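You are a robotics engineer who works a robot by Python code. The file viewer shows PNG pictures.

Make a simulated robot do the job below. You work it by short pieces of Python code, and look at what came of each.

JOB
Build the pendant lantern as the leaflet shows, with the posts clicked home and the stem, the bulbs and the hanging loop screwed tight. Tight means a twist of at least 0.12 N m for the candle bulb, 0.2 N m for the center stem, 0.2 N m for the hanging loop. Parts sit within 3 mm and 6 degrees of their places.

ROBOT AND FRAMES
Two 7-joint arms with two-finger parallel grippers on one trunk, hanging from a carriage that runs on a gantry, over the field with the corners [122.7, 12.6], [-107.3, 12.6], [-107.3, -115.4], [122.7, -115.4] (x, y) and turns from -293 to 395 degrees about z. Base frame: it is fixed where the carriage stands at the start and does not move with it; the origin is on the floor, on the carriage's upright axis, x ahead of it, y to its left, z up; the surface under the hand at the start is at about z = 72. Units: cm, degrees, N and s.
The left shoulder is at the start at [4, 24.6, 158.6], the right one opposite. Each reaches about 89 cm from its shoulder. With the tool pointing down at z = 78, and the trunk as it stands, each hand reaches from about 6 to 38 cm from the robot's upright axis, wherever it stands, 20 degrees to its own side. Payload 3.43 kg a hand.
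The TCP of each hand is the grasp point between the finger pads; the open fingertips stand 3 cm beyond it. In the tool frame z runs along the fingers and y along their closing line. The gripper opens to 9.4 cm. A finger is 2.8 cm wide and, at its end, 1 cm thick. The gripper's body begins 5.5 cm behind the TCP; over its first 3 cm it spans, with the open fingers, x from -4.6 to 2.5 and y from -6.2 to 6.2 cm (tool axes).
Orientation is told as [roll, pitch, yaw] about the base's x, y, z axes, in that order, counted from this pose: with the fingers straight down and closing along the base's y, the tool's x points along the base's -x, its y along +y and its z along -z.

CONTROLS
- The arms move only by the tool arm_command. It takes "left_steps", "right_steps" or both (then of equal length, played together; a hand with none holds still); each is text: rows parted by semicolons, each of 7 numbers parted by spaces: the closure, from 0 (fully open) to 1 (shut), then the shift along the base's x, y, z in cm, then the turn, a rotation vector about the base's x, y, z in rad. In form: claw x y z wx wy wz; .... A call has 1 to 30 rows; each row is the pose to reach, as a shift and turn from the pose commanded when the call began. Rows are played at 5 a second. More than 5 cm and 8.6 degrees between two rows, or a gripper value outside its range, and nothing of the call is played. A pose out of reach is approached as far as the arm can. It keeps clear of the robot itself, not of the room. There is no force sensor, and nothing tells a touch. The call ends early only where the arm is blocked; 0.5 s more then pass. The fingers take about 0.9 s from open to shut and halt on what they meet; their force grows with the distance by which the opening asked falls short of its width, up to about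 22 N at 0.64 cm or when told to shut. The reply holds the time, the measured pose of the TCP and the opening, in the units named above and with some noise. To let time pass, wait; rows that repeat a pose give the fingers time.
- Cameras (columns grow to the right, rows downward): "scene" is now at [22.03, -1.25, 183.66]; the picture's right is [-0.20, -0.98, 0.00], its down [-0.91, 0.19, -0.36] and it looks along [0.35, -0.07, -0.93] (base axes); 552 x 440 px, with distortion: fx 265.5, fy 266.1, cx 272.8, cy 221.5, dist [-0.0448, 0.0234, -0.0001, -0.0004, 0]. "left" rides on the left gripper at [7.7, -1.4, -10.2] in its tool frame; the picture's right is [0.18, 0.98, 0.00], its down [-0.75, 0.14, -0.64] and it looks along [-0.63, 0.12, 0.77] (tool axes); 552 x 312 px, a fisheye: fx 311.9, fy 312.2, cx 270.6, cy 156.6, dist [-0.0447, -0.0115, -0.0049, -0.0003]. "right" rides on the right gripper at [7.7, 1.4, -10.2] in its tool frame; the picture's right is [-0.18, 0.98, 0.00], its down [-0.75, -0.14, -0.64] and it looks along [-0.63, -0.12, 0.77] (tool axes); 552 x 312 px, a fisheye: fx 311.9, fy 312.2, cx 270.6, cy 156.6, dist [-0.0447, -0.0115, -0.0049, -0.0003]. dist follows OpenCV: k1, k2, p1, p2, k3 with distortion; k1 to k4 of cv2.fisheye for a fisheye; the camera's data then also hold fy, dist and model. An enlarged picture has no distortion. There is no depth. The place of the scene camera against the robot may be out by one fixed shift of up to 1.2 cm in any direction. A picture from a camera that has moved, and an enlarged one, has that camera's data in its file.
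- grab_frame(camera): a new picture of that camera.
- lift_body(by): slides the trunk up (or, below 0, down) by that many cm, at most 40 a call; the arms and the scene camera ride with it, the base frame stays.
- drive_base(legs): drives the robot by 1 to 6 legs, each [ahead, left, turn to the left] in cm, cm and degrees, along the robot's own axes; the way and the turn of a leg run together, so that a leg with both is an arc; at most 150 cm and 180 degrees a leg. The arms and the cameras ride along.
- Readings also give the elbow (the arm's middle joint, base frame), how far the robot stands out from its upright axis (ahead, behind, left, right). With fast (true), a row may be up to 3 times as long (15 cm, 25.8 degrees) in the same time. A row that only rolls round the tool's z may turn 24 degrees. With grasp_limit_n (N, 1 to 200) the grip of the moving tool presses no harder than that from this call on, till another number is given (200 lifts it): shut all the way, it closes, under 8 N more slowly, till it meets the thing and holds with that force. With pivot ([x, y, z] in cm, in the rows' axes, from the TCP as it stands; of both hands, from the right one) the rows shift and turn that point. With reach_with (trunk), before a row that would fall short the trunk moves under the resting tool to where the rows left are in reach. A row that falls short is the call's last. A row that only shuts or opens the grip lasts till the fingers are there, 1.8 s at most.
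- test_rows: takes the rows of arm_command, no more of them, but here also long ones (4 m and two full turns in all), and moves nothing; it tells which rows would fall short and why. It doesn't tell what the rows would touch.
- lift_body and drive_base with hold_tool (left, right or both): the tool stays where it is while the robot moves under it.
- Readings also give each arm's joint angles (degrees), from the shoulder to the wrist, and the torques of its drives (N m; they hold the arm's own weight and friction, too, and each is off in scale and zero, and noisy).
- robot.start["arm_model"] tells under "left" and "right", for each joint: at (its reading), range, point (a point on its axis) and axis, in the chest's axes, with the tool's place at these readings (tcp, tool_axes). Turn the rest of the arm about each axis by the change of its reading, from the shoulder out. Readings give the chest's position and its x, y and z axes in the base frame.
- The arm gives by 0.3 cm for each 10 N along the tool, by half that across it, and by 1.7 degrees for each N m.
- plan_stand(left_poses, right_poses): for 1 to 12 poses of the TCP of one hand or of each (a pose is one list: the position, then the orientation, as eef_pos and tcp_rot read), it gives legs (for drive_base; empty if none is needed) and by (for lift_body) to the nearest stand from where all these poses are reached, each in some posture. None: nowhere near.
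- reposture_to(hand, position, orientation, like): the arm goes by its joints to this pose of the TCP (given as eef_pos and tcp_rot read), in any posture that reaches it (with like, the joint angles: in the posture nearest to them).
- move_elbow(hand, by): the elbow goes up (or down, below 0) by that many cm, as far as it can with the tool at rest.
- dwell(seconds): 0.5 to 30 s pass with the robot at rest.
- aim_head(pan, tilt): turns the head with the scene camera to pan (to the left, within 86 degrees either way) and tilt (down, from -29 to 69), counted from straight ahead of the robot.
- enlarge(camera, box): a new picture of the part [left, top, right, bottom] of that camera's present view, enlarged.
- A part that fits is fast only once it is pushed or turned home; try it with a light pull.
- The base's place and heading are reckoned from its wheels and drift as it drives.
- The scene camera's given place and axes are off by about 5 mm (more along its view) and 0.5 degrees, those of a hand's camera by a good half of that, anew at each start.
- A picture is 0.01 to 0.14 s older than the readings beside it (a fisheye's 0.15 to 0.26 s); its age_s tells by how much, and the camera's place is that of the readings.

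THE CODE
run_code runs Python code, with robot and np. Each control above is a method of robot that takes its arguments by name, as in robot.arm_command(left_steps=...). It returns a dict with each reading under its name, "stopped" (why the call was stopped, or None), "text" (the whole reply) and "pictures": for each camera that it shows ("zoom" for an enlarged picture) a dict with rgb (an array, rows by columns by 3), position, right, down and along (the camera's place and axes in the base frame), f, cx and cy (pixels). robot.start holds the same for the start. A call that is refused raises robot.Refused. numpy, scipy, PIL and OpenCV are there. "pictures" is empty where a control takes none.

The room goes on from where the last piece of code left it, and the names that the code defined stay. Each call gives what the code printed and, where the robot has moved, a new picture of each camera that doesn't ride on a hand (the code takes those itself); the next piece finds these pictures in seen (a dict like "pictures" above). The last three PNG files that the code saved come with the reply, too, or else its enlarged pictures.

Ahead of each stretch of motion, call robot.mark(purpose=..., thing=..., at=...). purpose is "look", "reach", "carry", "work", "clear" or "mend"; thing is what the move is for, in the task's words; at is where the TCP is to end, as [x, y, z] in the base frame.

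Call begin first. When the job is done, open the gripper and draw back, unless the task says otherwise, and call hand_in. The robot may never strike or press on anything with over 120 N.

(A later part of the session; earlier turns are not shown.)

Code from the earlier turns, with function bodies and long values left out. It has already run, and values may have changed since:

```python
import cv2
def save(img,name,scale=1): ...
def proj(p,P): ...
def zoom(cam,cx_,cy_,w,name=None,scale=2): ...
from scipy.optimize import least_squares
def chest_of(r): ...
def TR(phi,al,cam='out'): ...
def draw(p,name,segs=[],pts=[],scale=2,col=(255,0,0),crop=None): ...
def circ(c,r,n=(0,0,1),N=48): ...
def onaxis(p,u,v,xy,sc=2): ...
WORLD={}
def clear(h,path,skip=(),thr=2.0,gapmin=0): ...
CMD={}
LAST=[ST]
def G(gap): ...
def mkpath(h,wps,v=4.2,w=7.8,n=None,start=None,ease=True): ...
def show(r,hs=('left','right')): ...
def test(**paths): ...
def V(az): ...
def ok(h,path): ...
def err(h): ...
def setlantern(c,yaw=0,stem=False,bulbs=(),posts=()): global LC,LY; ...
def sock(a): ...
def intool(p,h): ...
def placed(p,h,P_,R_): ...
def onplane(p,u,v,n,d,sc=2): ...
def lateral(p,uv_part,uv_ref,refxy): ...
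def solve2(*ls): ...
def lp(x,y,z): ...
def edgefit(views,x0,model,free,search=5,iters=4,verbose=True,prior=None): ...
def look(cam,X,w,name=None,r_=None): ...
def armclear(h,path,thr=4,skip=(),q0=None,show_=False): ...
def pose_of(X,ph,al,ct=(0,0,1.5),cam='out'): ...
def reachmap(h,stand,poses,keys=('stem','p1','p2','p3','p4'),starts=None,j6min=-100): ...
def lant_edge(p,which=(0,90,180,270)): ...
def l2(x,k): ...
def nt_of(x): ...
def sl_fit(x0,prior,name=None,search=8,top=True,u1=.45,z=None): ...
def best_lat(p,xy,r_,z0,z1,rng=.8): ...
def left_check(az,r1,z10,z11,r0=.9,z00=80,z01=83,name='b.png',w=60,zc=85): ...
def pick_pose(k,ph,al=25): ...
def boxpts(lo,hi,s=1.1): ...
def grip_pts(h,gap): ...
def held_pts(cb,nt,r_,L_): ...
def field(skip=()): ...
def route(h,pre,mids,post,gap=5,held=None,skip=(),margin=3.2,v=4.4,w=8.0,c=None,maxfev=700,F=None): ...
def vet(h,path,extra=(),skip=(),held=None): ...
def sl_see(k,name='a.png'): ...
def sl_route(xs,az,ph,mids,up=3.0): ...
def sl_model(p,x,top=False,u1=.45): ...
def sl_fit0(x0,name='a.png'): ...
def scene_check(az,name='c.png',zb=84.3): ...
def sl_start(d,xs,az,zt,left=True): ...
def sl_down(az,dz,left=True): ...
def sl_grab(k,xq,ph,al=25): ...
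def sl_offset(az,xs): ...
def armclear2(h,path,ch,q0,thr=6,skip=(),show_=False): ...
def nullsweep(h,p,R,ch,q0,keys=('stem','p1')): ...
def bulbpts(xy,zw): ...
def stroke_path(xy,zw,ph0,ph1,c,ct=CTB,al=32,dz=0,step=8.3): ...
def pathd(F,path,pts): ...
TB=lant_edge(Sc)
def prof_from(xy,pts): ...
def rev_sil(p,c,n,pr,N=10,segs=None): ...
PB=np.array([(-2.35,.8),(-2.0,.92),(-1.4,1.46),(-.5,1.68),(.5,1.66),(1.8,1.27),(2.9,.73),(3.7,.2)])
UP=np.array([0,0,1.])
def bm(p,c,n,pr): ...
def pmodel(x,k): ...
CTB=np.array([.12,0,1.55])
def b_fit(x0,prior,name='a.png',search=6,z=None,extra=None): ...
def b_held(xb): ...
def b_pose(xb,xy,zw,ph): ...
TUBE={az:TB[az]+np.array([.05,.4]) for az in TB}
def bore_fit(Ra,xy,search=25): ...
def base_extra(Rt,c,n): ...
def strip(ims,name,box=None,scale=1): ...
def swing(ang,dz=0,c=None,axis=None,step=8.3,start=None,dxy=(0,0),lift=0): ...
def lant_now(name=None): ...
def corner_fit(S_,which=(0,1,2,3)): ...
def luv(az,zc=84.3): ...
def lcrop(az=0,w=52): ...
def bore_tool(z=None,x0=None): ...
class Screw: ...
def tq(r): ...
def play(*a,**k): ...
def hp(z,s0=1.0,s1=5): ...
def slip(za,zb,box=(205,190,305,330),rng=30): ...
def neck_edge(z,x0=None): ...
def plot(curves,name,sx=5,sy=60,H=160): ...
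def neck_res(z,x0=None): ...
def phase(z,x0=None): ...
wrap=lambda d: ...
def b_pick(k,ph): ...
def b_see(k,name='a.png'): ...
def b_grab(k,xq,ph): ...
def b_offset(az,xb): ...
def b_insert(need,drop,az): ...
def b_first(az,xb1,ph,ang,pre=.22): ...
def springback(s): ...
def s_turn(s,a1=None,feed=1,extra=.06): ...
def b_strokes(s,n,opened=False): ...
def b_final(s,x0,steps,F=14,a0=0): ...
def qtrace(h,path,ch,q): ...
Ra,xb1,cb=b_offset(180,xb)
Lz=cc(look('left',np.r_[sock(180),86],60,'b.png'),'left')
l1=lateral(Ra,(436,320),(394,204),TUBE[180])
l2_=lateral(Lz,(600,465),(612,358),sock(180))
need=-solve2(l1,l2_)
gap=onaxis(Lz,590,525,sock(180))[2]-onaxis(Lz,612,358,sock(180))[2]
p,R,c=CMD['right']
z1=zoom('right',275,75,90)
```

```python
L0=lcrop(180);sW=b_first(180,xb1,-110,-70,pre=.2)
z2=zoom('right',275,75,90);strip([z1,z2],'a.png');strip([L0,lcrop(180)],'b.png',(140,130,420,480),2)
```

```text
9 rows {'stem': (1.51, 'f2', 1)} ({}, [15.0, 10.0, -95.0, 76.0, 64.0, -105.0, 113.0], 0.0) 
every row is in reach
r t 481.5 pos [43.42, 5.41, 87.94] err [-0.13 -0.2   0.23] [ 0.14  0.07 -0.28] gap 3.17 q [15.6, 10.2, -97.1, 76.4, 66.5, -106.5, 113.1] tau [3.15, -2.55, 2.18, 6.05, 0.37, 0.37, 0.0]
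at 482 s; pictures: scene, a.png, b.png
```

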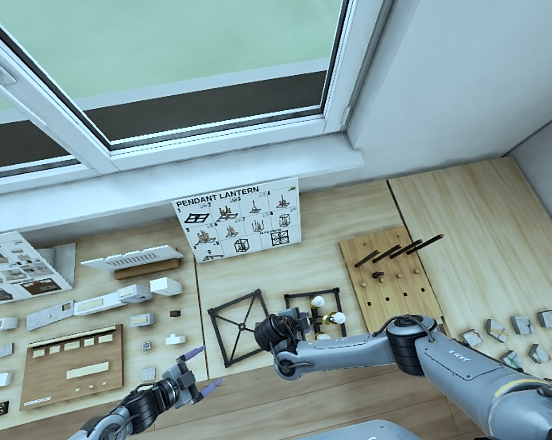

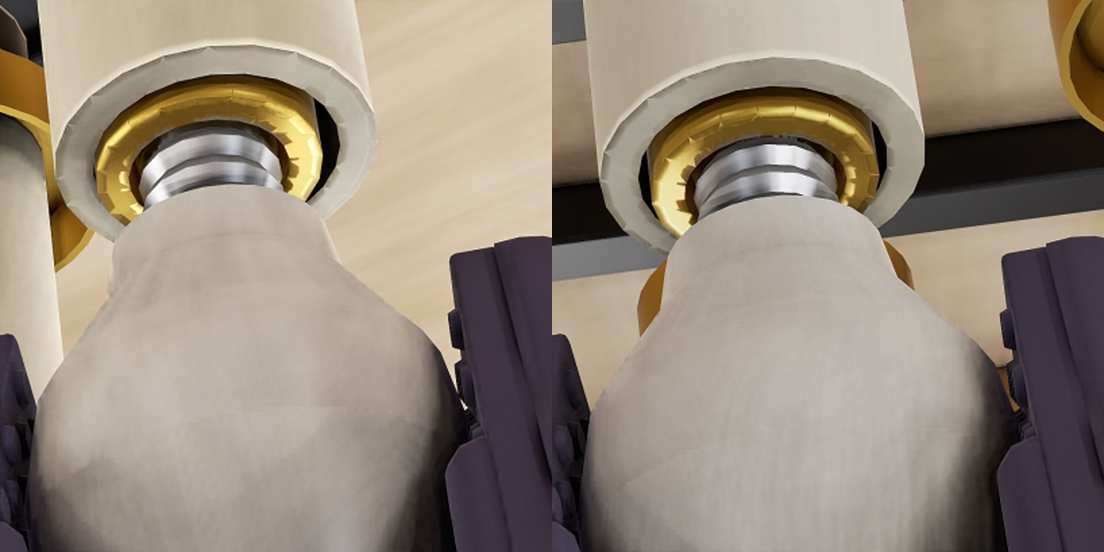

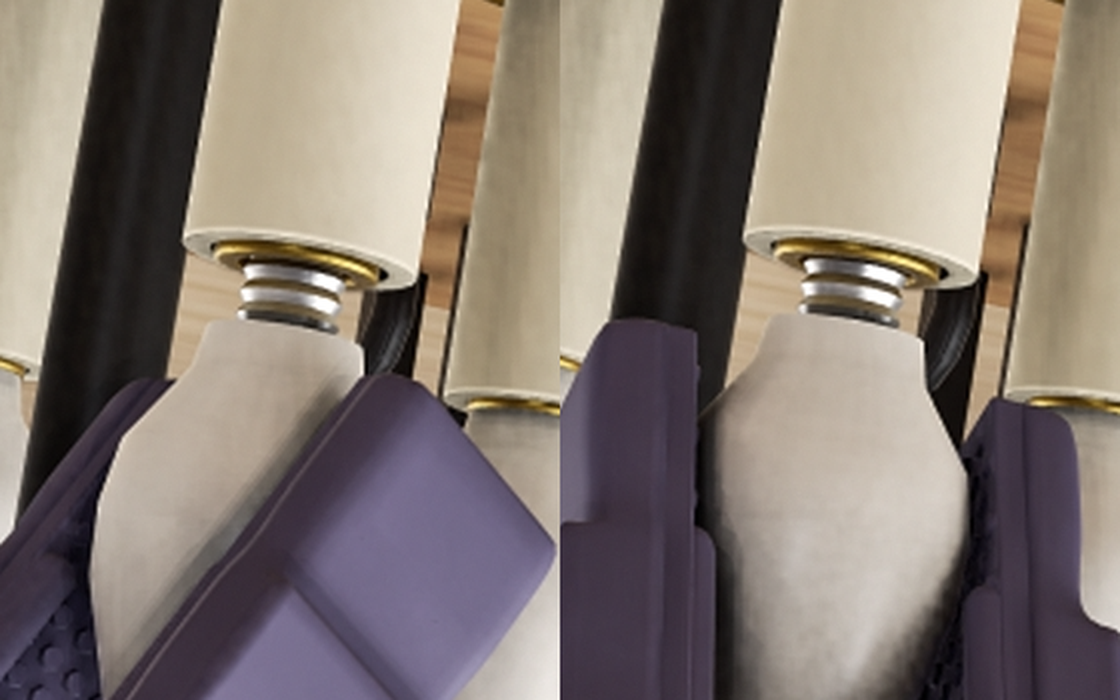

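```python
PO={'p1':(70.11,20.53),'p2':(77.27,20.61),'p3':(84.51,20.76),'p4':(91.65,20.86)}
CO={'NE':lp(9.5,9.5,0)[:2],'NW':lp(-9.5,9.5,0)[:2],'SW':lp(-9.5,-9.5,0)[:2],'SE':lp(9.5,-9.5,0)[:2]}
for st in[(33.8,-15.15,151.2),(33.8,-15.15,156),(33.8,-15.15,160.5)]:
    print(st)
    for k,xy in list(PO.items())+list(CO.items()):
        ps=[(np.r_[xy,z],V(az)) for az in(-180,-90,0,90) for z in(92,101)];m,Q=reachmap('right',st+(89.5,),ps,keys=('stem',),j6min=-115)
        print('  ',k,[(az,int(m[2*i]),int(m[2*i+1]),int(Q[2*i+1,5]),int(Q[2*i+1,6])) for i,az in enumerate((-180,-90,0,90))])
    print('  top',reachmap('left',st+(89.5,),[(np.array([23.4,8.1,78.5]),V(190)),(np.r_[LC,104],V(175)),(np.r_[LC,110],V(175))],keys=('stem',),j6min=-115)[0],'loop',reachmap('right',st+(89.5,),[(np.array([76,15,79.]),V(-12)),(np.r_[LC,107],V(0)),(np.r_[LC,111],V(0))],keys=('stem',),j6min=-115)[0])
```

```text
(33.8, -15.15, 151.2)
   p1 [(-180, 12, 13, -27, -151), (-90, 26, 13, -27, 118), (0, 31, 16, -25, 29), (90, 19, 14, -100, 136)]
   p2 [(-180, 14, 10, -20, -161), (-90, 29, 17, -22, 107), (0, 34, 21, -19, 19), (90, 22, 14, -100, 129)]
   p3 [(-180, 21, 12, -99, 74), (-90, 31, 20, -15, 96), (0, 37, 24, -12, 9), (90, 24, 15, -99, 124)]
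   p4 [(-180, 32, 17, -97, 79), (-90, 31, 21, -8, 86), (0, 39, 26, -5, 0), (90, 25, 17, -97, 122)]
   NE [(-180, 21, 14, -96, 82), (-90, 24, 17, -96, -13), (0, 29, 13, -36, 50), (90, 18, 16, -98, 149)]
   NW [(-180, 20, 15, -99, 110), (-90, 20, 15, -99, 46), (0, 20, 15, -99, -50), (90, 21, 13, -99, -128)]
   SW [(-180, 33, 18, -94, 142), (-90, 34, 19, -95, 44), (0, 36, 19, -95, 5), (90, 34, 19, -94, -89)]
   SE [(-180, 17, 8, -72, 157), (-90, 24, 8, -71, 78), (0, 24, 8, -70, -1), (90, 24, 8, -64, -63)]
  top [36.88  6.77  2.88] loop [53.05  8.06  1.68]
(33.8, -15.15, 156)
   p1 [(-180, 15, 13, -28, -158), (-90, 32, 19, -29, 110), (0, 38, 24, -25, 24), (90, 27, 14, -34, -73)]
   p2 [(-180, 19, 10, -91, 79), (-90, 35, 23, -22, 101), (0, 41, 28, -18, 15), (90, 29, 17, -28, -83)]
   p3 [(-180, 27, 16, -90, 81), (-90, 36, 26, -15, 92), (0, 44, 31, -11, 7), (90, 30, 20, -21, -92)]
   p4 [(-180, 37, 27, -86, 89), (-90, 37, 27, -8, 82), (0, 43, 33, -2, 0), (90, 30, 21, -14, -103)]
   NE [(-180, 18, 17, -42, -142), (-90, 33, 16, -43, 126), (0, 37, 20, -39, 40), (90, 30, 16, -89, 138)]
   NW [(-180, 25, 21, -91, 106), (-90, 26, 21, -91, 4), (0, 27, 19, -91, -50), (90, 28, 14, -92, -108)]
   SW [(-180, 23, 27, -86, 126), (-90, 40, 28, -86, 30), (0, 40, 27, -86, 13), (90, 40, 26, -86, -89)]
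   SE [(-180, 17, 16, -66, 154), (-90, 34, 16, -60, 107), (0, 34, 16, -61, 11), (90, 34, 16, -62, -83)]
  top [30.58  6.87  6.59] loop [45.06 14.27  9.4 ]
(33.8, -15.15, 160.5)
   p1 [(-180, 18, 12, -24, -159), (-90, 38, 26, -29, 104), (0, 44, 31, -24, 20), (90, 35, 19, -38, -84)]
   p2 [(-180, 23, 14, -83, 84), (-90, 40, 29, -22, 96), (0, 47, 35, -16, 13), (90, 35, 23, -30, -91)]
   p3 [(-180, 31, 21, -81, 87), (-90, 41, 31, -14, 88), (0, 43, 37, -8, 6), (90, 35, 25, -22, -99)]
   p4 [(-180, 31, 33, -75, 92), (-90, 34, 32, -5, 79), (0, 33, 40, 1, 0), (90, 27, 25, -15, -110)]
   NE [(-180, 18, 21, -41, -150), (-90, 41, 25, -43, 116), (0, 45, 29, -39, 32), (90, 40, 19, -51, -72)]
   NW [(-180, 23, 21, -83, 150), (-90, 30, 20, -83, 53), (0, 31, 20, -84, -49), (90, 28, 22, -81, -95)]
   SW [(-180, 17, 32, -76, 106), (-90, 38, 35, -78, 95), (0, 38, 36, -77, 26), (90, 37, 34, -79, -91)]
   SE [(-180, 21, 17, -61, 154), (-90, 44, 25, -57, 97), (0, 44, 25, -58, 2), (90, 44, 25, -58, -90)]
  top [21.93  6.09  6.93] loop [14.15 21.82 15.12]
at 482 s; pictures: none, as the robot has not moved
```

```python
WORLD['bulbW']=bulbpts(sock(180),86.6)
p,R,c=CMD['right'];ch0=chest_of(LAST[0]);q0=LAST[0]['right_joint angles'];F=field();gp=grip_pts('right',4.6)
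for mids in([((40.5,0,93),TR(-150,22)),((48,-5,94.5),TR(-115,8)),((60,-3,94),TR(-95,2))],[((40.5,0,93),TR(-150,22)),((48,-5.5,94.5),TR(-115,0)),((60,-3,94),TR(-95,-5))],[((40,0,92.5),TR(-145,25)),((48,-6,93.5),TR(-110,14)),((60,-3,93),TR(-95,5))]):
    rp=mkpath('right',[(p-R[:,2]*3.5+[-1.2,0,.2],R,G(4.6))]+[m_+(None,) for m_ in mids]+[((68,6,93),V(-89),G(3.2))],v=4.4,start=(p,R,G(4.6)))
    print(len(rp),pathd(F,[(a-[0,.4,0],b,c_) for a,b,c_ in rp],gp).round(1),armclear2('right',rp,ch0,q0),ok('right',rp)[:200])
```

```text
17 [0.7 1.4 1.3 1.2 2.  3.1 4.  4.  3.6 3.7 2.5 2.1 5.  5.  5.5 7.4 8.3] ({'stem': (4.5, 0)}, [-11.0, 60.0, -36.0, 110.0, -52.0, -43.0, 100.0], 0.0, 4) every row is in reach
18 [0.7 1.4 1.3 1.2 1.9 2.9 3.8 4.2 4.2 4.2 4.  2.8 2.5 5.1 5.1 5.5 7.4 8.3] ({'stem': (4.5, 0)}, [-28.0, 2.0, 26.0, 109.0, -66.0, -75.0, 42.0], 0.0, 4) every row is in reach
17 [0.7 1.4 1.4 1.5 1.8 2.9 3.9 3.7 3.6 3.6 3.  1.8 4.3 4.5 5.1 7.3 8.3] ({'stem': (4.5, 0)}, [35.0, 68.0, -95.0, 112.0, -38.0, -35.0, 115.0], 0.0, 4) every row is in reach
at 482 s; pictures: scene
```

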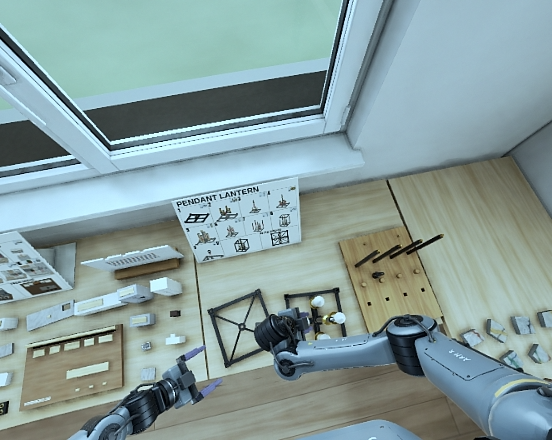

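```python
rp=[(p,R,G(4.6))]+mkpath('right',[(p-R[:,2]*3.5+[-1.2,0,.2],R,G(4.6)),((40.3,0,93),TR(-150,22),None),((48,-5.2,94.7),TR(-115,8),None),((60,-3.3,94.3),TR(-95,2),None),((68,6,93),V(-89),G(3.2))],v=4.2,start=(p,R,G(4.6)))
plg,Rl=pose_of(np.r_[TB[180]+[0,.1],86.65],250,32,CTB)
lp_=mkpath('left',[((30,0,93),TR(228,36),G(6)),(plg-Rl[:,2]*5.5+[-.4,0,0],Rl,G(4.8))],v=4.0)
lp_=[tuple(CMD['left'])]*(len(rp)+2-len(lp_))+lp_;rp2=rp+[rp[-1]]*2
print(len(rp),len(lp_),clear('left',lp_,thr=3),armclear('left',lp_),min(np.linalg.norm(a[0]-b[0]) for a,b in zip(lp_,rp2)).round(1))
t=test(left=lp_,right=rp2)
assert 'every row' in t['text']
robot.mark(purpose='reach',thing='candle bulb',at=list(plg))
r=play(left=lp_,right=rp2)
Bl=placed(zoom('left',272,85,170,'a.png'),'left',*CMD['left'][:2])
```

```text
18 20 {'bulbW': (1.76, 't2', 18), 'stem': (2.77, 'f2', 19)} ({}, [-25.0, 2.0, -65.0, 91.0, 53.0, -35.0, -9.0], 0.0) 26.1
every row is in reach
["left joints allow a turn about the tool's z of: [360.0, -70.0]", "right joints allow a turn about the tool's z of: [170.0, -280.0]"]
l t 487.7 pos [42.31, 1.96, 92.56] err [ 0.09  0.07 -0.13] [-0.12 -0.32  0.09] gap 4.78 q [-20.9, 3.1, -69.6, 90.7, 54.4, -37.6, -5.1] tau [-2.97, -6.25, -3.5, 6.27, -0.31, 0.52, 0.03]
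r t 487.7 pos [67.91, 5.86, 93.23] err [-0.09 -0.14  0.23] [-0.31  0.4  -0.4 ] gap 3.17 q [-10.5, 61.5, -37.8, 110.7, -51.3, -42.2, 101.6] tau [2.6, 7.73, 4.85, 6.2, -0.01, -0.07, -0.04]
at 488 s; pictures: scene, a.png
```

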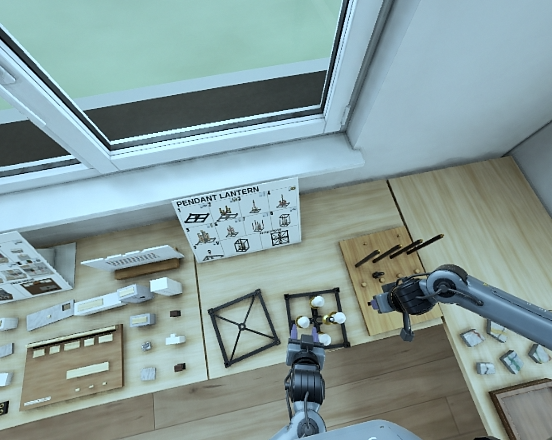

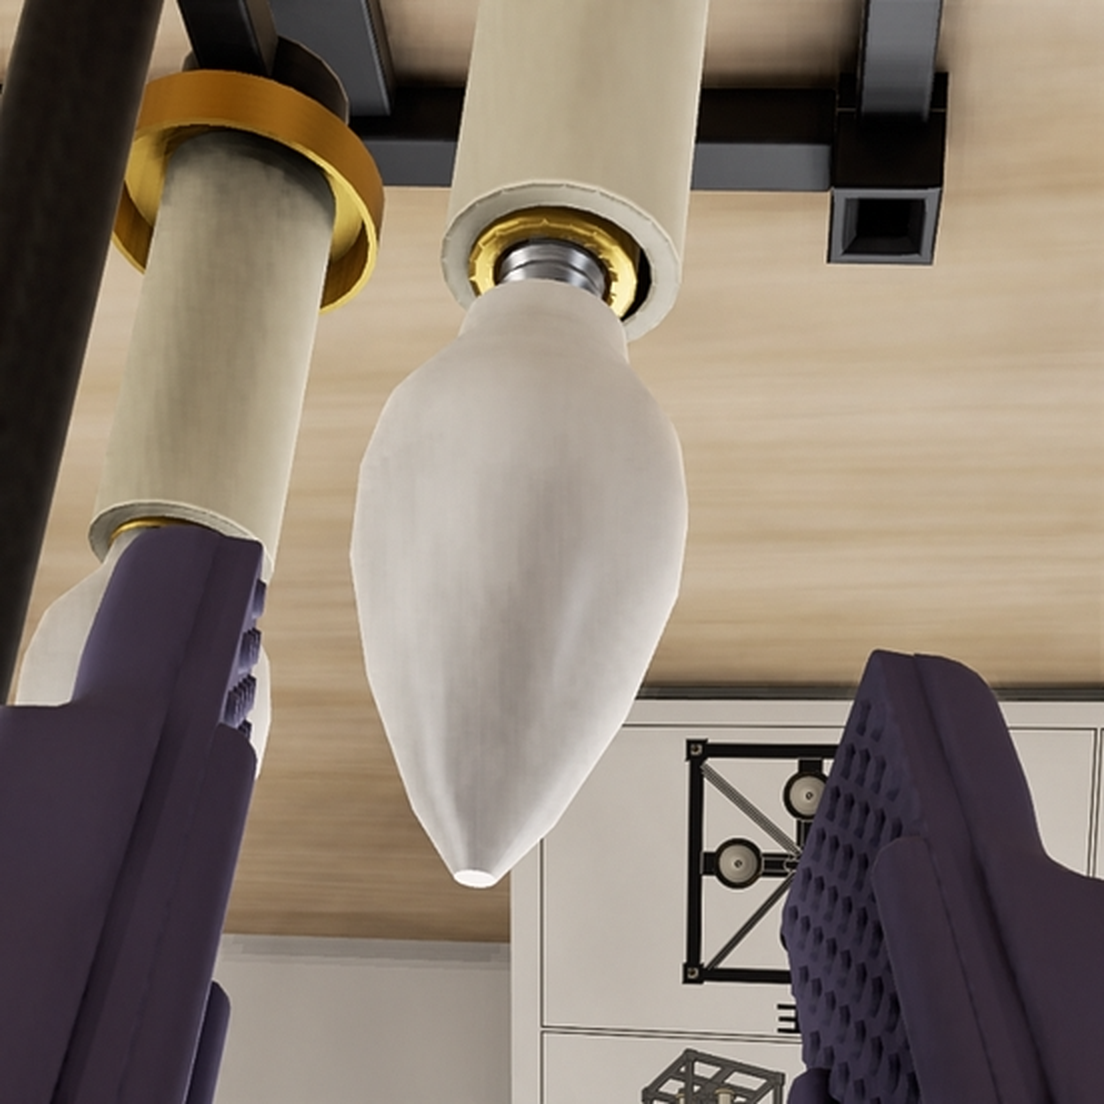

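```python
def b_locate(Bz,x0,name='a.png',rng=.6,mask=None):
    g=cv2.GaussianBlur(Bz['rgb'].astype(np.float32),(0,0),1.2);gm=np.sqrt(np.sqrt((cv2.Sobel(g,cv2.CV_32F,1,0)**2+cv2.Sobel(g,cv2.CV_32F,0,1)**2).sum(2)));best=(-1,)
    P0=np.concatenate([a[m] for a,m in bm(Bz,x0,UP,PB)])
    for dx in np.arange(-rng,rng+.01,.05):
        for dy in np.arange(-rng,rng+.01,.05):
          for dz in(-.2,0,.2):
            uv=proj(Bz,P0+[dx,dy,dz]).astype(np.float32);sc=cv2.remap(gm,uv[None,:,0],uv[None,:,1],cv2.INTER_LINEAR).mean()
            if sc>best[0]:best=(sc,x0+[dx,dy,dz])
    x=edgefit([Bz],best[1],lambda x,j:bm(Bz,np.array(x[:3]),UP,PB),[0,1,2],search=4,iters=5,prior=[.3,.3,.3])
    draw(Bz,name,[s[0] for s in bm(Bz,x,UP,PB)]);return x
xq=b_locate(Bl,np.r_[TB[180],86.7])
cam=Bl['position'];xq2=xq+(cam-xq)*.007;print(xq2,'scene',TB[180])
plg,Rl=pose_of(xq2,250,32,CTB)
pa=mkpath('left',[(plg-Rl[:,2]*2,Rl,G(4.6)),(plg,Rl,G(4.5))],v=2.6);print(clear('left',pa,thr=2))
play(left=pa)
Bl=placed(zoom('left',272,100,170),'left',*CMD['left'][:2]);xq3=b_locate(Bl,xq2,'b.png',.3);xq3=xq3+(Bl['position']-xq3)*.007;print(xq3,Rl.T@(xq3-plg))
```

```text
fit [43.716, 5.463, 86.865] med 0.47 n 141
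[43.69  5.35 86.94] scene [43.86  5.2 ]
{'bulbW': (0.43, 't2', 3), 'stem': (1.33, 'f2', 3), 'tW': (1.92, 't2', 3), 'slW': (1.97, 't2', 3)}
l t 489.1 pos [43.47, 4.59, 88.31] err [ 0.03 -0.09 -0.01] [-0.12 -0.32 -0.31] gap 4.58 q [-17.3, -0.3, -65.6, 79.9, 45.8, -34.8, 1.8] tau [-1.66, -6.56, -3.07, 6.55, 0.09, 0.52, -0.01]
fit [43.958, 5.535, 86.829] med 0.41 n 96
[43.94  5.44 86.87] [ 0.01 -0.2   1.7 ]
at 489 s; pictures: scene, a.png, b.png
```

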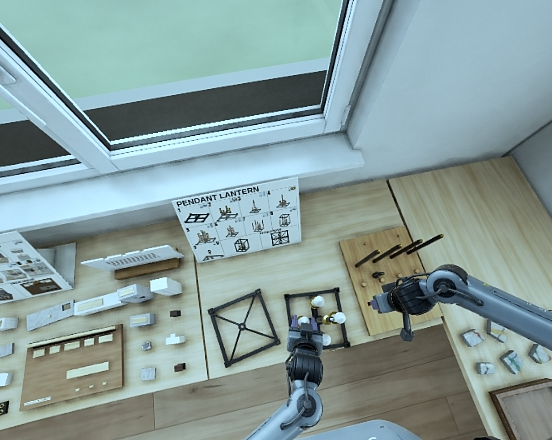

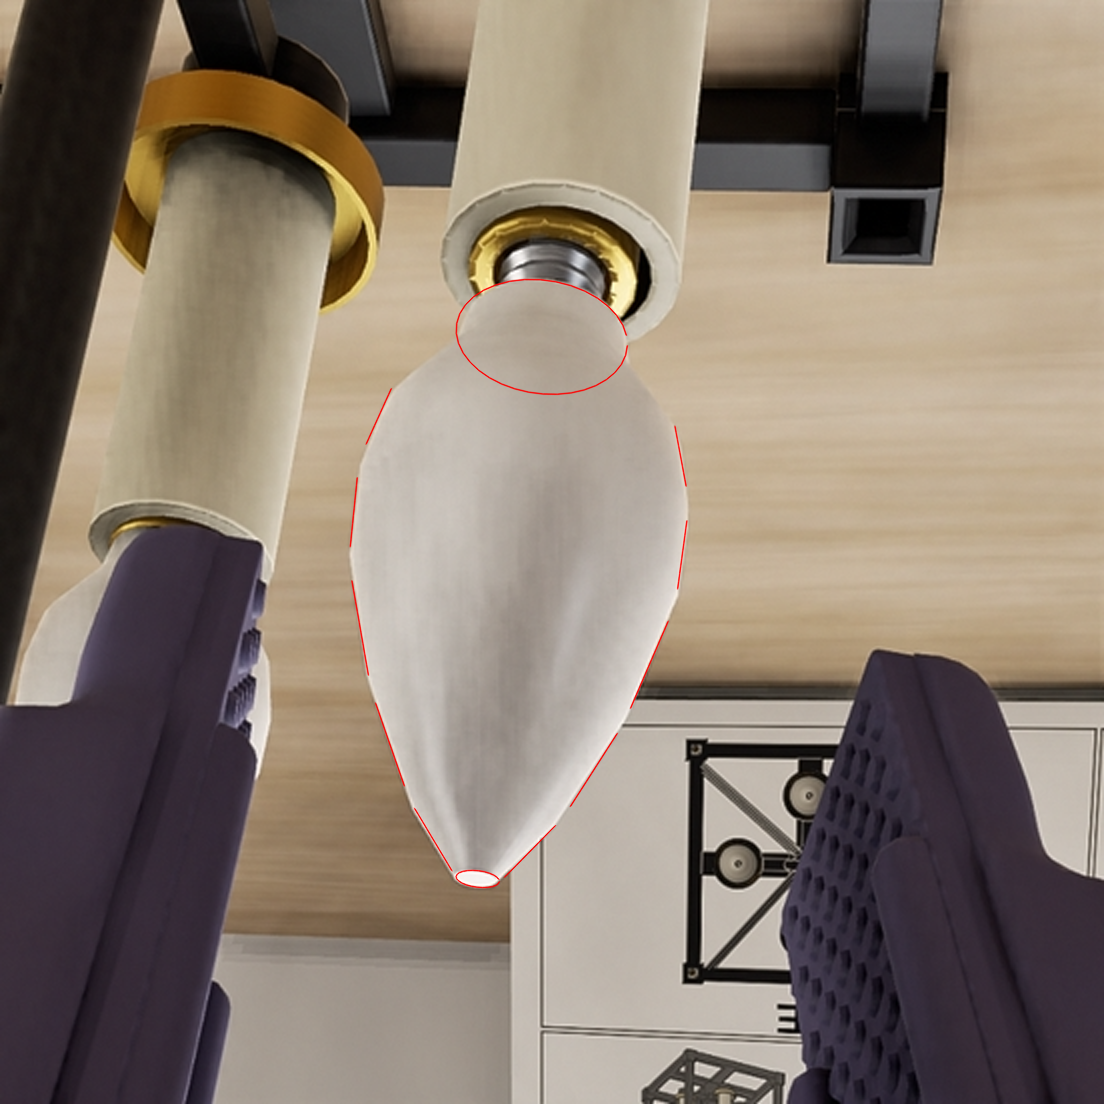

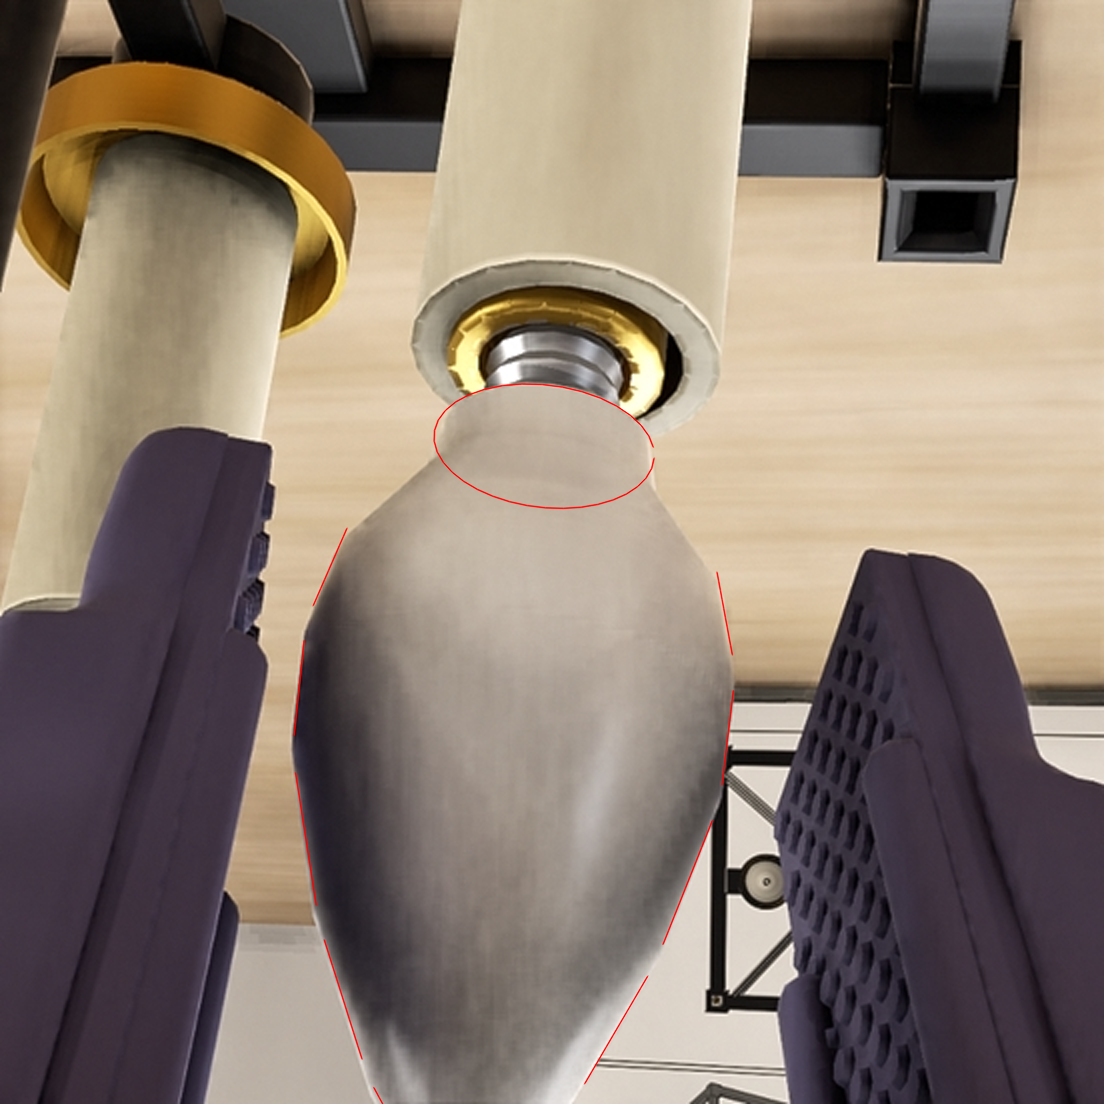

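```python
Lt=intool(zoom('left',272,100,170),'left');f1=onplane(Lt,271,446,np.array([0,0,1.]),3.0);f2=onplane(Lt,865,549,np.array([0,0,1.]),3.0);print(f1,f2);ymid=(f1[1]+f2[1])/2
CTL=np.array([.06,ymid,1.62]);p0=xq3-Rl@CTL;print(p0-plg)
class ScrewH(Screw):
    def back(s,a1=0,opened=False,F=10):
        h=s.h;p,R,c=CMD[h];pa=([] if opened else [(p,R,G(4.5))])+s.arc(s.a,a1,s.adv,s.adv,G(4.5));pa.append(pa[-1][:2]+(1,))
        t=ok(h,pa+s.arc(a1,s.ang,s.adv,s.adv,1)[1::2]);assert 'every row' in t,t
        ac=armclear(h,pa,thr=2.2)[0];assert not ac,ac
        r=play(**{h:pa},quiet=True,grasp_limit_n=F);s.a=a1;return r
    def turn(s,a1=None,feed=1,extra=.06):
        h=s.h;a1=s.ang if a1 is None else a1;d=s.pitch*(s.a-a1)/360*feed;ex=lambda a:extra*a/s.ang
        pa=s.arc(s.a,a1,s.adv+ex(s.a),s.adv+d+ex(a1),1);ac=armclear(h,pa,thr=2.2)[0];assert not ac,ac
        r=play(**{h:pa},quiet=True);s.turned+=s.a-a1;s.a=a1;s.adv+=d;return r
def tql(r): return np.round(r['left_joint torques'],2).tolist(),np.round(err('left'),2).tolist(),r['left_finger_gap'],np.round(r['left_joint angles']).astype(int).tolist()
sL=ScrewH(180,p0,Rl,(p0+Rl@(CTL*[1,0,1]))[:2],-150);sL.h='left';sL.turned=70
pa=[(p0,Rl,G(4.2)),(p0,Rl,1)];t=ok('left',pa+sL.arc(0,-150,0,.1,1));print(t,clear('left',[(a,b,G(4.5)) for a,b,_ in sL.arc(0,-150,0,.1,1)],thr=2,skip=('bulbW','tW','slW')));assert 'every row' in t
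robot.mark(purpose='work',thing='candle bulb',at=list(sL.pose(-150,.1)[0]))
r=play(left=pa,quiet=True,grasp_limit_n=10);print(tql(r));rs=[zoom('left',275,75,90)]
r=sL.turn();print(tql(r));rs.append(zoom('left',275,75,90));e0=err('left')
p,R,c=CMD['left'];r=play(left=[(p,R,G(4.5))],quiet=True);print(tql(r));rs.append(zoom('left',275,75,90));strip(rs,'a.png',(80,0,480,400))
```

```text
[ 1.3  -2.33  3.  ] [1.29 2.41 3.  ]
[ 0.26 -0.01 -0.04]
every row is in reach {'stem': (1.08, 'f2', 0), 'bulbN': (1.96, 'f1', 18)}
([-1.89, -6.44, -3.36, 6.32, 0.04, 0.6, 0.08], [-0.06, 0.09, 0.06], 3.18, [-17, -1, -66, 80, 46, -35, 2])
([20.56, -6.58, 1.99, 2.93, 0.55, -0.3, -0.02], [0.03, -0.19, 0.11], 3.18, [33, -13, -75, 36, -76, -26, -40])
([16.6, -7.06, 1.41, 4.13, -0.81, 0.28, 0.09], [0.07, 0.2, 0.04], 4.51, [33, -13, -76, 36, -76, -26, -40])
at 495 s; pictures: scene, a.png
```

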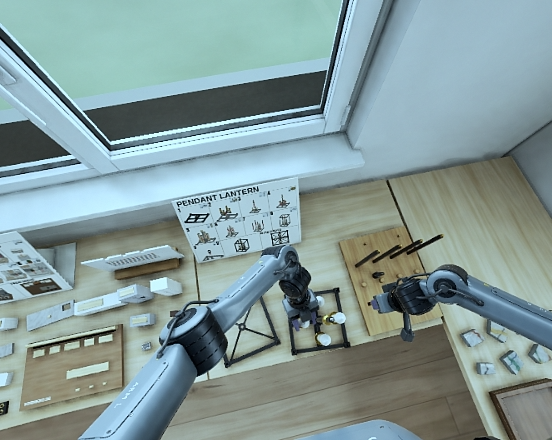

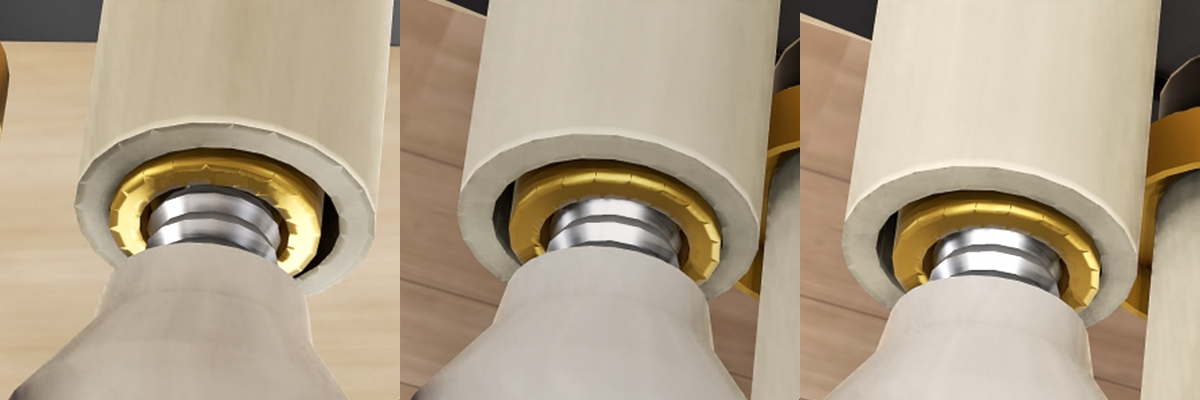

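```python
sL.dxy=np.array([-.1,-.32]);sL.ang=-146;rs=[]
for i in range(2):
    r=sL.back(opened=i==0);print('start',tql(r));r=sL.turn();print('end',sL.turned,tql(r));rs.append(zoom('left',275,75,90))
strip(rs,'a.png',(80,0,480,400))
Sc=lant_now();print(np.round([v for v in corner_fit(Sc,(0,2,3)).values()],2),[lp(*d,0)[:2].round(2) for d in((9.5,9.5),(-9.5,-9.5),(9.5,-9.5))])
```

```text
start ([-1.13, -6.42, -3.04, 6.65, -0.15, 0.45, 0.11], [-0.01, 0.01, -0.06], 3.14, [-16, 0, -66, 79, 46, -35, 3])
end 366 ([14.92, -6.08, 0.66, 2.94, -1.06, 0.24, 0.06], [0.06, 0.3, -0.02], 3.15, [31, -10, -74, 41, -75, -28, -36])
start ([-1.57, -7.23, -3.76, 5.8, -0.45, 0.48, -0.01], [-0.04, -0.05, -0.14], 3.22, [-16, -1, -66, 78, 46, -35, 3])
end 512 ([13.61, -6.46, 1.12, 3.19, -2.63, 0.37, 0.02], [0.05, 0.15, 0.01], 3.21, [32, -10, -74, 40, -75, -27, -37])
[[59.98 13.28]
 [39.27 -3.98]
 [58.25 -5.74]] [array([59.97, 13.2 ]), array([39.29, -3.94]), array([58.2 , -5.71])]
at 515 s; pictures: scene, a.png
```

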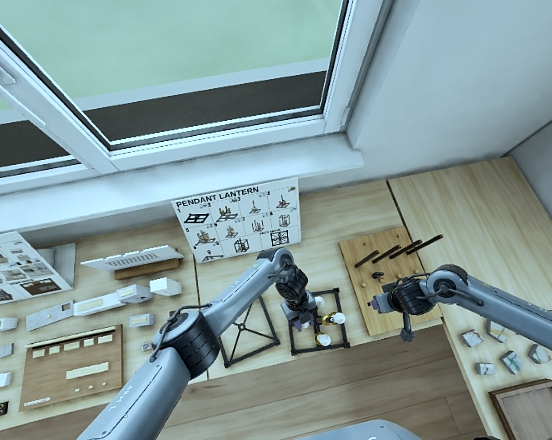

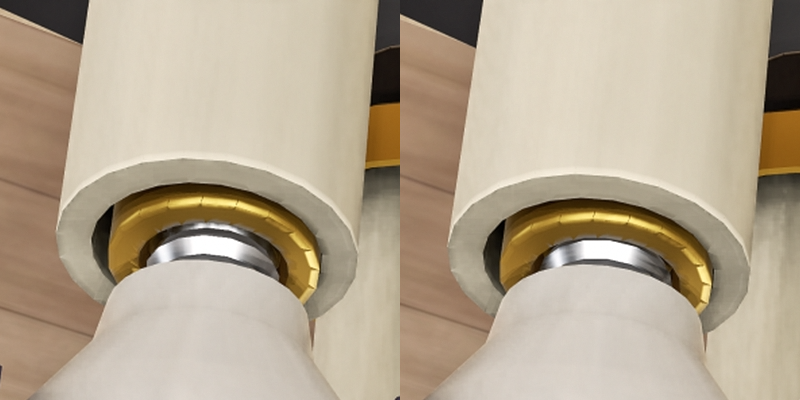

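```python
sL.dxy=np.array([-.08,-.22]);rs=[]
for i in range(3):
    r=sL.back();r=sL.turn();print('end',sL.turned,tql(r));rs.append(zoom('left',275,75,90))
r=sL.back(F=14);print(tql(r))
for a in(-138,-146):
    r=sL.turn(a,feed=1 if sL.turned<1040 else 0);print(a,sL.turned,tql(r));rs.append(zoom('left',275,75,90))
strip(rs,'a.png',(140,130,440,350))
```

```text
end 658 ([15.91, -6.2, 1.24, 3.15, -0.4, 0.0, -0.09], [-0.04, 0.15, -0.0], 3.18, [32, -11, -74, 39, -75, -27, -37])
end 804 ([16.81, -5.11, 1.31, 3.05, -0.34, -0.03, 0.02], [0.04, 0.12, -0.05], 3.17, [32, -11, -75, 38, -75, -26, -37])
end 950 ([17.11, -5.8, 1.78, 3.9, -1.16, 0.1, -0.06], [0.1, 0.08, 0.01], 3.14, [32, -11, -75, 39, -74, -26, -37])
([-1.11, -6.55, -3.66, 6.66, -0.64, 0.46, -0.05], [-0.08, 0.09, -0.16], 3.15, [-16, -1, -66, 77, 46, -34, 4])
-138 1088 ([17.42, -6.1, 2.23, 4.61, -0.21, 0.31, -0.15], [0.15, -0.04, -0.01], 3.12, [30, -7, -73, 46, -72, -27, -30])
-146 1096 ([18.64, -6.79, 2.34, 4.75, -0.25, 0.19, -0.15], [0.01, 0.11, -0.03], 3.08, [32, -11, -76, 38, -74, -25, -37])
at 556 s; pictures: scene, a.png
```

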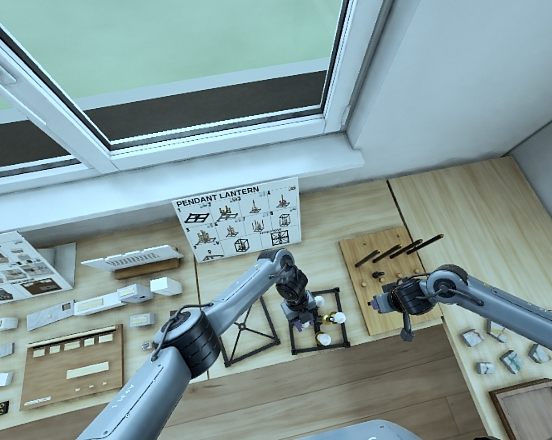

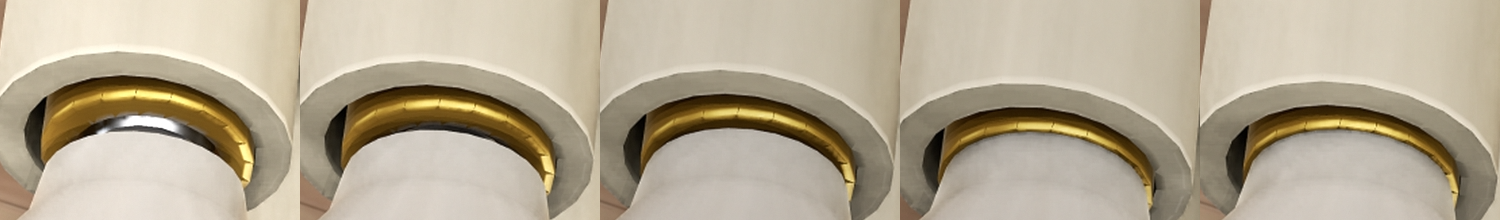

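```python
def neck_edge(z,x0=None,h='right'):
    Rt=intool(z,h);x0=xb1 if x0 is None else x0;n=nt_of(x0);c=x0[:3]+n*PB[0][0]
    sat=cv2.GaussianBlur(z['rgb'].astype(np.float32)[...,2],(0,0),.7)
    uv=proj(Rt,circ(c,.88,n,90));i=uv[:,1].argmin();u0,v0=uv[i];xs_=np.arange(int(u0-(85 if h=='right' else 70)),int(u0+(70 if h=='right' else 85)));near=uv[(uv[:,1]<v0+45)];near=near[near[:,0].argsort()];ys=[]
    base=np.interp(xs_,near[:,0],near[:,1]).astype(int);G_=sat[2:]-sat[:-2]
    off=max(range(-35,36),key=lambda o:np.sum(np.max([G_[base+o+k,xs_] for k in(-2,-1,0,1,2)],0)))
    for x_,y0 in zip(xs_,base+off+1):
        col=sat[y0-8:y0+9,x_];g=col[2:]-col[:-2];k=np.clip(g.argmax(),1,len(g)-2);d=(g[k-1]-g[k+1])/(2*(g[k-1]-2*g[k]+g[k+1])-1e-6);ys.append(y0-8+k+1+d)
    return xs_,np.array(ys)
def phase(z,x0,h='right'):
    x_,y_=neck_edge(z,x0,h);Rt=intool(z,h);n=nt_of(x0);c=x0[:3]+n*PB[0][0]
    e2=np.array([0,1.,0]);e1=np.cross(n,e2);e1/=np.linalg.norm(e1);e1*=np.sign(e1[0]);e2=np.cross(n,e1)
    q=np.array([onplane(Rt,a,b,n,c@n,1) for a,b in zip(x_,y_)])-c;a=q@e1;b=q@e2
    s=least_squares(lambda v:np.hypot(a-v[0],b-v[1])-.86,[0,0],loss='soft_l1',f_scale=.01);th=np.arctan2(b-s.x[1],a-s.x[0]);rr=s.fun
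    res=np.clip(rr-np.polyval(np.polyfit(th,rr,4),th),-.008,.008);f=np.mean(res*np.exp(28j*th));return round(float(np.degrees(np.angle(f))/28),1),round(float(abs(f)*2000),1)
xl_=np.r_[CTL,32,0];cv=[]
for z in rs:
    print(phase(z,xl_,'left'));x_,y_=neck_edge(z,xl_,'left');cv.append((x_,y_-np.polyval(np.polyfit(x_-x_.mean(),y_,4),x_-x_.mean())))
plot(cv,'a.png',H=120)
```

```text
(3.4, 1.6)
(-3.3, 2.4)
(5.7, 2.2)
(4.2, 2.4)
(0.9, 1.8)
at 556 s; pictures: a.png
```

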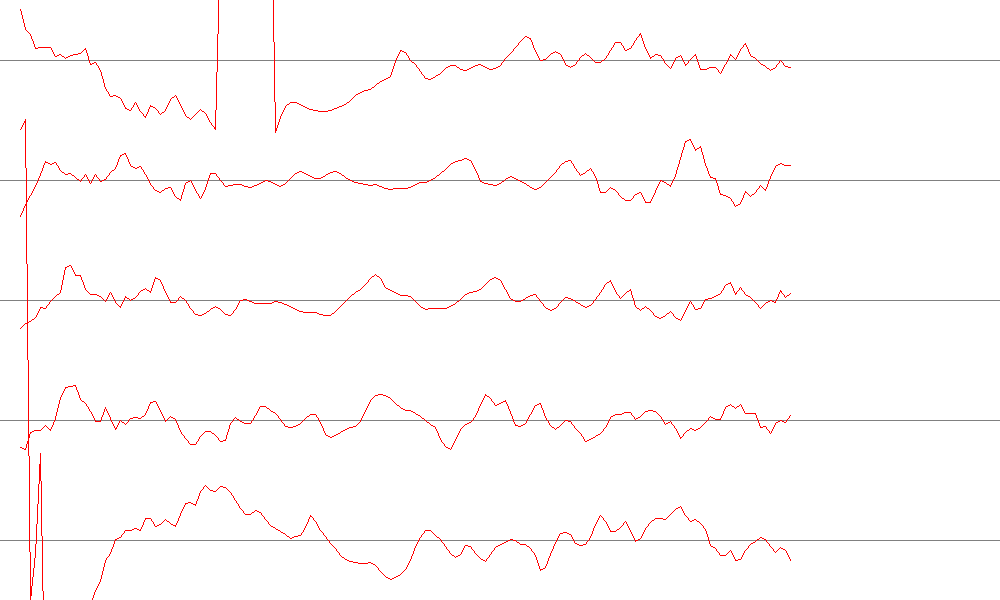

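```python
pa=sL.arc(-146,-151,sL.adv+.06,sL.adv+.06,1);t=ok('left',pa);print(t)
za=zoom('left',275,75,90)
r=play(left=pa,quiet=True,grasp_limit_n=17);sL.a=-151;zb=zoom('left',275,75,90);print(tql(r),phase(za,xl_,'left'),phase(zb,xl_,'left'))
cv=[]
for z in(rs[-2],za,zb):
    x_,y_=neck_edge(z,xl_,'left');x_=x_[20:];y_=y_[20:];cv.append((x_,y_-np.polyval(np.polyfit(x_-x_.mean(),y_,4),x_-x_.mean())))
plot(cv,'a.png',H=120);strip([rs[-2],za,zb],'b.png',(170,190,410,330),2)
```

```text
every row is in reach
([18.8, -7.51, 1.99, 4.01, -0.42, 0.23, -0.43], [-0.13, 0.17, -0.07], 3.08, [34, -14, -78, 34, -75, -24, -41]) (1.0, 1.7) (-6.3, 1.6)
at 556 s; pictures: scene, a.png, b.png
```

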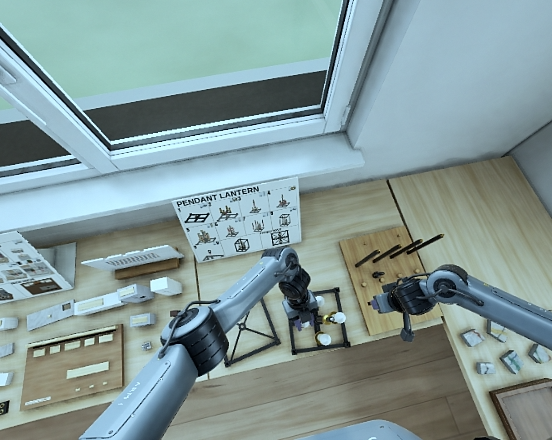

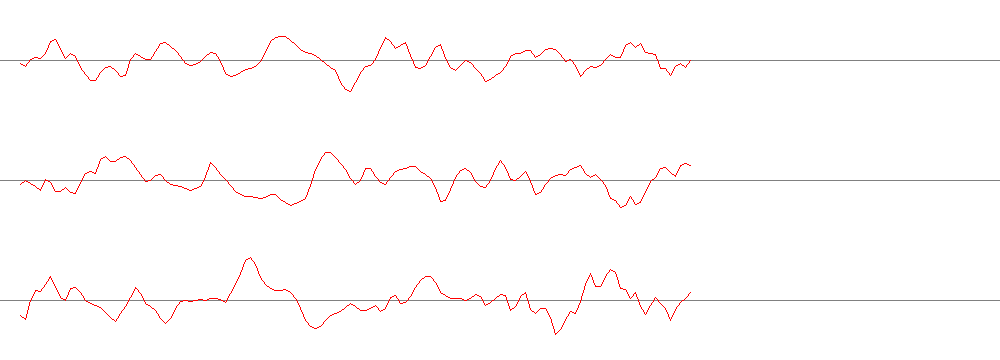

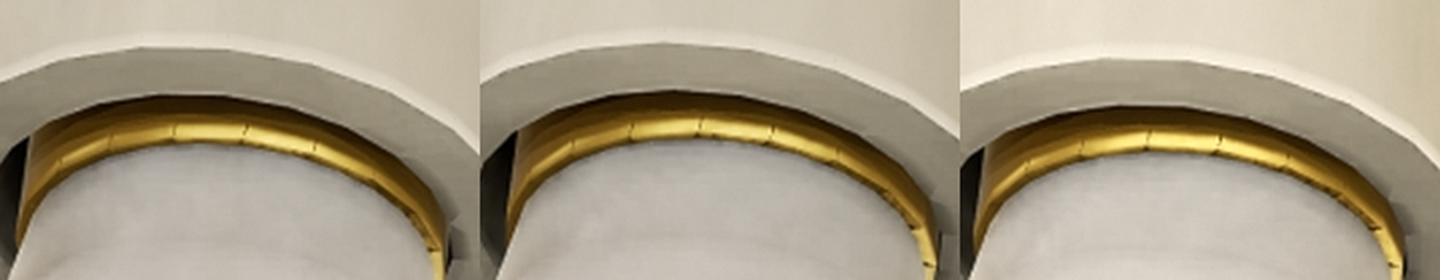

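```python
WORLD['bulbW']=bulbpts(sock(180),85.95)
p,R,c=CMD['left'];st=(p,R,G(4.6))
lp_=[st]+mkpath('left',[(p-R[:,2]*5.5+[-.3,0,.5],R,G(4.6)),((35,9.5,93),TR(130,35),None),((20,6,88),TR(185,40),G(5))],v=4.2,start=st)
print(len(lp_),pathd(field(),lp_,grip_pts('left',4.6)).round(1),armclear2('left',lp_,chest_of(LAST[0]),LAST[0]['left_joint angles']));t=ok('left',lp_);print(t)
assert 'every row' in t
robot.mark(purpose='clear',thing='candle bulb',at=[20,6,88])
r0=play(left=lp_)
robot.mark(purpose='reach',thing='post',at=[68,6,102.3])
r=robot.lift_body(by=9.3);print(r['text'])
dz=r['chest position'][2]-r0['chest position'][2];print(dz)
for h in CMD: CMD[h][0]=CMD[h][0]+[0,0,9.3]
LAST[0]=r;show(r)
Sc=lant_now('a.png');Lw=look('left',np.r_[LC,80],230,'b.png')
```

```text
15 [ 0.6  0.5  2.1  2.1  2.6  3.9  5.5  7.2  8.8 10.5 11.1 10.1  9.   8.   7.7] ({}, [6.0, 50.0, -70.0, 96.0, -21.0, -6.0, 10.0], 1.3, 0)
every row is in reach
l t 560.4 pos [19.9, 5.93, 88.0] err [-0.1  -0.07  0.  ] [-0.23 -0.02 -0.19] gap 5.02 q [-2.3, 47.7, -57.3, 95.7, -27.9, -7.3, 5.2] tau [6.12, 4.75, 2.25, 4.91, 0.1, 0.65, 0.02]
time: 562.1
left_eef_pos: [19.95, 5.93, 97.23]
left_tcp_rot: [-0.4, -40.0, 4.8]
left_finger_gap: 5.02
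left_joint angles: [-2.2, 47.8, -57.5, 95.6, -27.9, -7.2, 5.1]
left_joint torques: [5.63, 4.93, 2.0, 5.26, 0.0, 0.49, 0.1]
left_elbow: [-14.1, -9.65, 135.75]
right_eef_pos: [67.89, 5.86, 102.46]
right_tcp_rot: [0.4, 0.3, 90.6]
right_finger_gap: 3.17
right_joint angles: [-10.0, 61.7, -38.6, 110.7, -50.9, -42.0, 101.7]
right_joint torques: [2.43, 8.4, 5.14, 6.32, -0.02, -0.16, 0.0]
right_elbow: [87.55, -12.26, 142.47]
trunk travel left (down, up): [-75.8, 2.3]
robot x, y, heading: [33.87, -14.75, 89.6]
stands out: [27.4, 9.4, 56.2, 61.8]
chest position: [33.86, -15.04, 160.46]
chest axes: [[0.0094, 1.0, 0.0], [-1.0, 0.0094, 0.0001], [0.0001, 0.0, 1.0]]
head pan, tilt: [-11.8, 68.8]
9.230000000000018
l t 562.1 pos [19.95, 5.93, 97.23] err [-0.05 -0.07 -0.07] [-0.31 -0.03 -0.46] gap 5.02 q [-2.2, 47.8, -57.5, 95.6, -27.9, -7.2, 5.1] tau [5.63, 4.93, 2.0, 5.26, 0.0, 0.49, 0.1]
r t 562.1 pos [67.89, 5.86, 102.46] err [-0.11 -0.14  0.16] [-0.31  0.4  -0.4 ] gap 3.17 q [-10.0, 61.7, -38.6, 110.7, -50.9, -42.0, 101.7] tau [2.43, 8.4, 5.14, 6.32, -0.02, -0.16, 0.0]
at 562 s; pictures: scene, a.png, b.png
```

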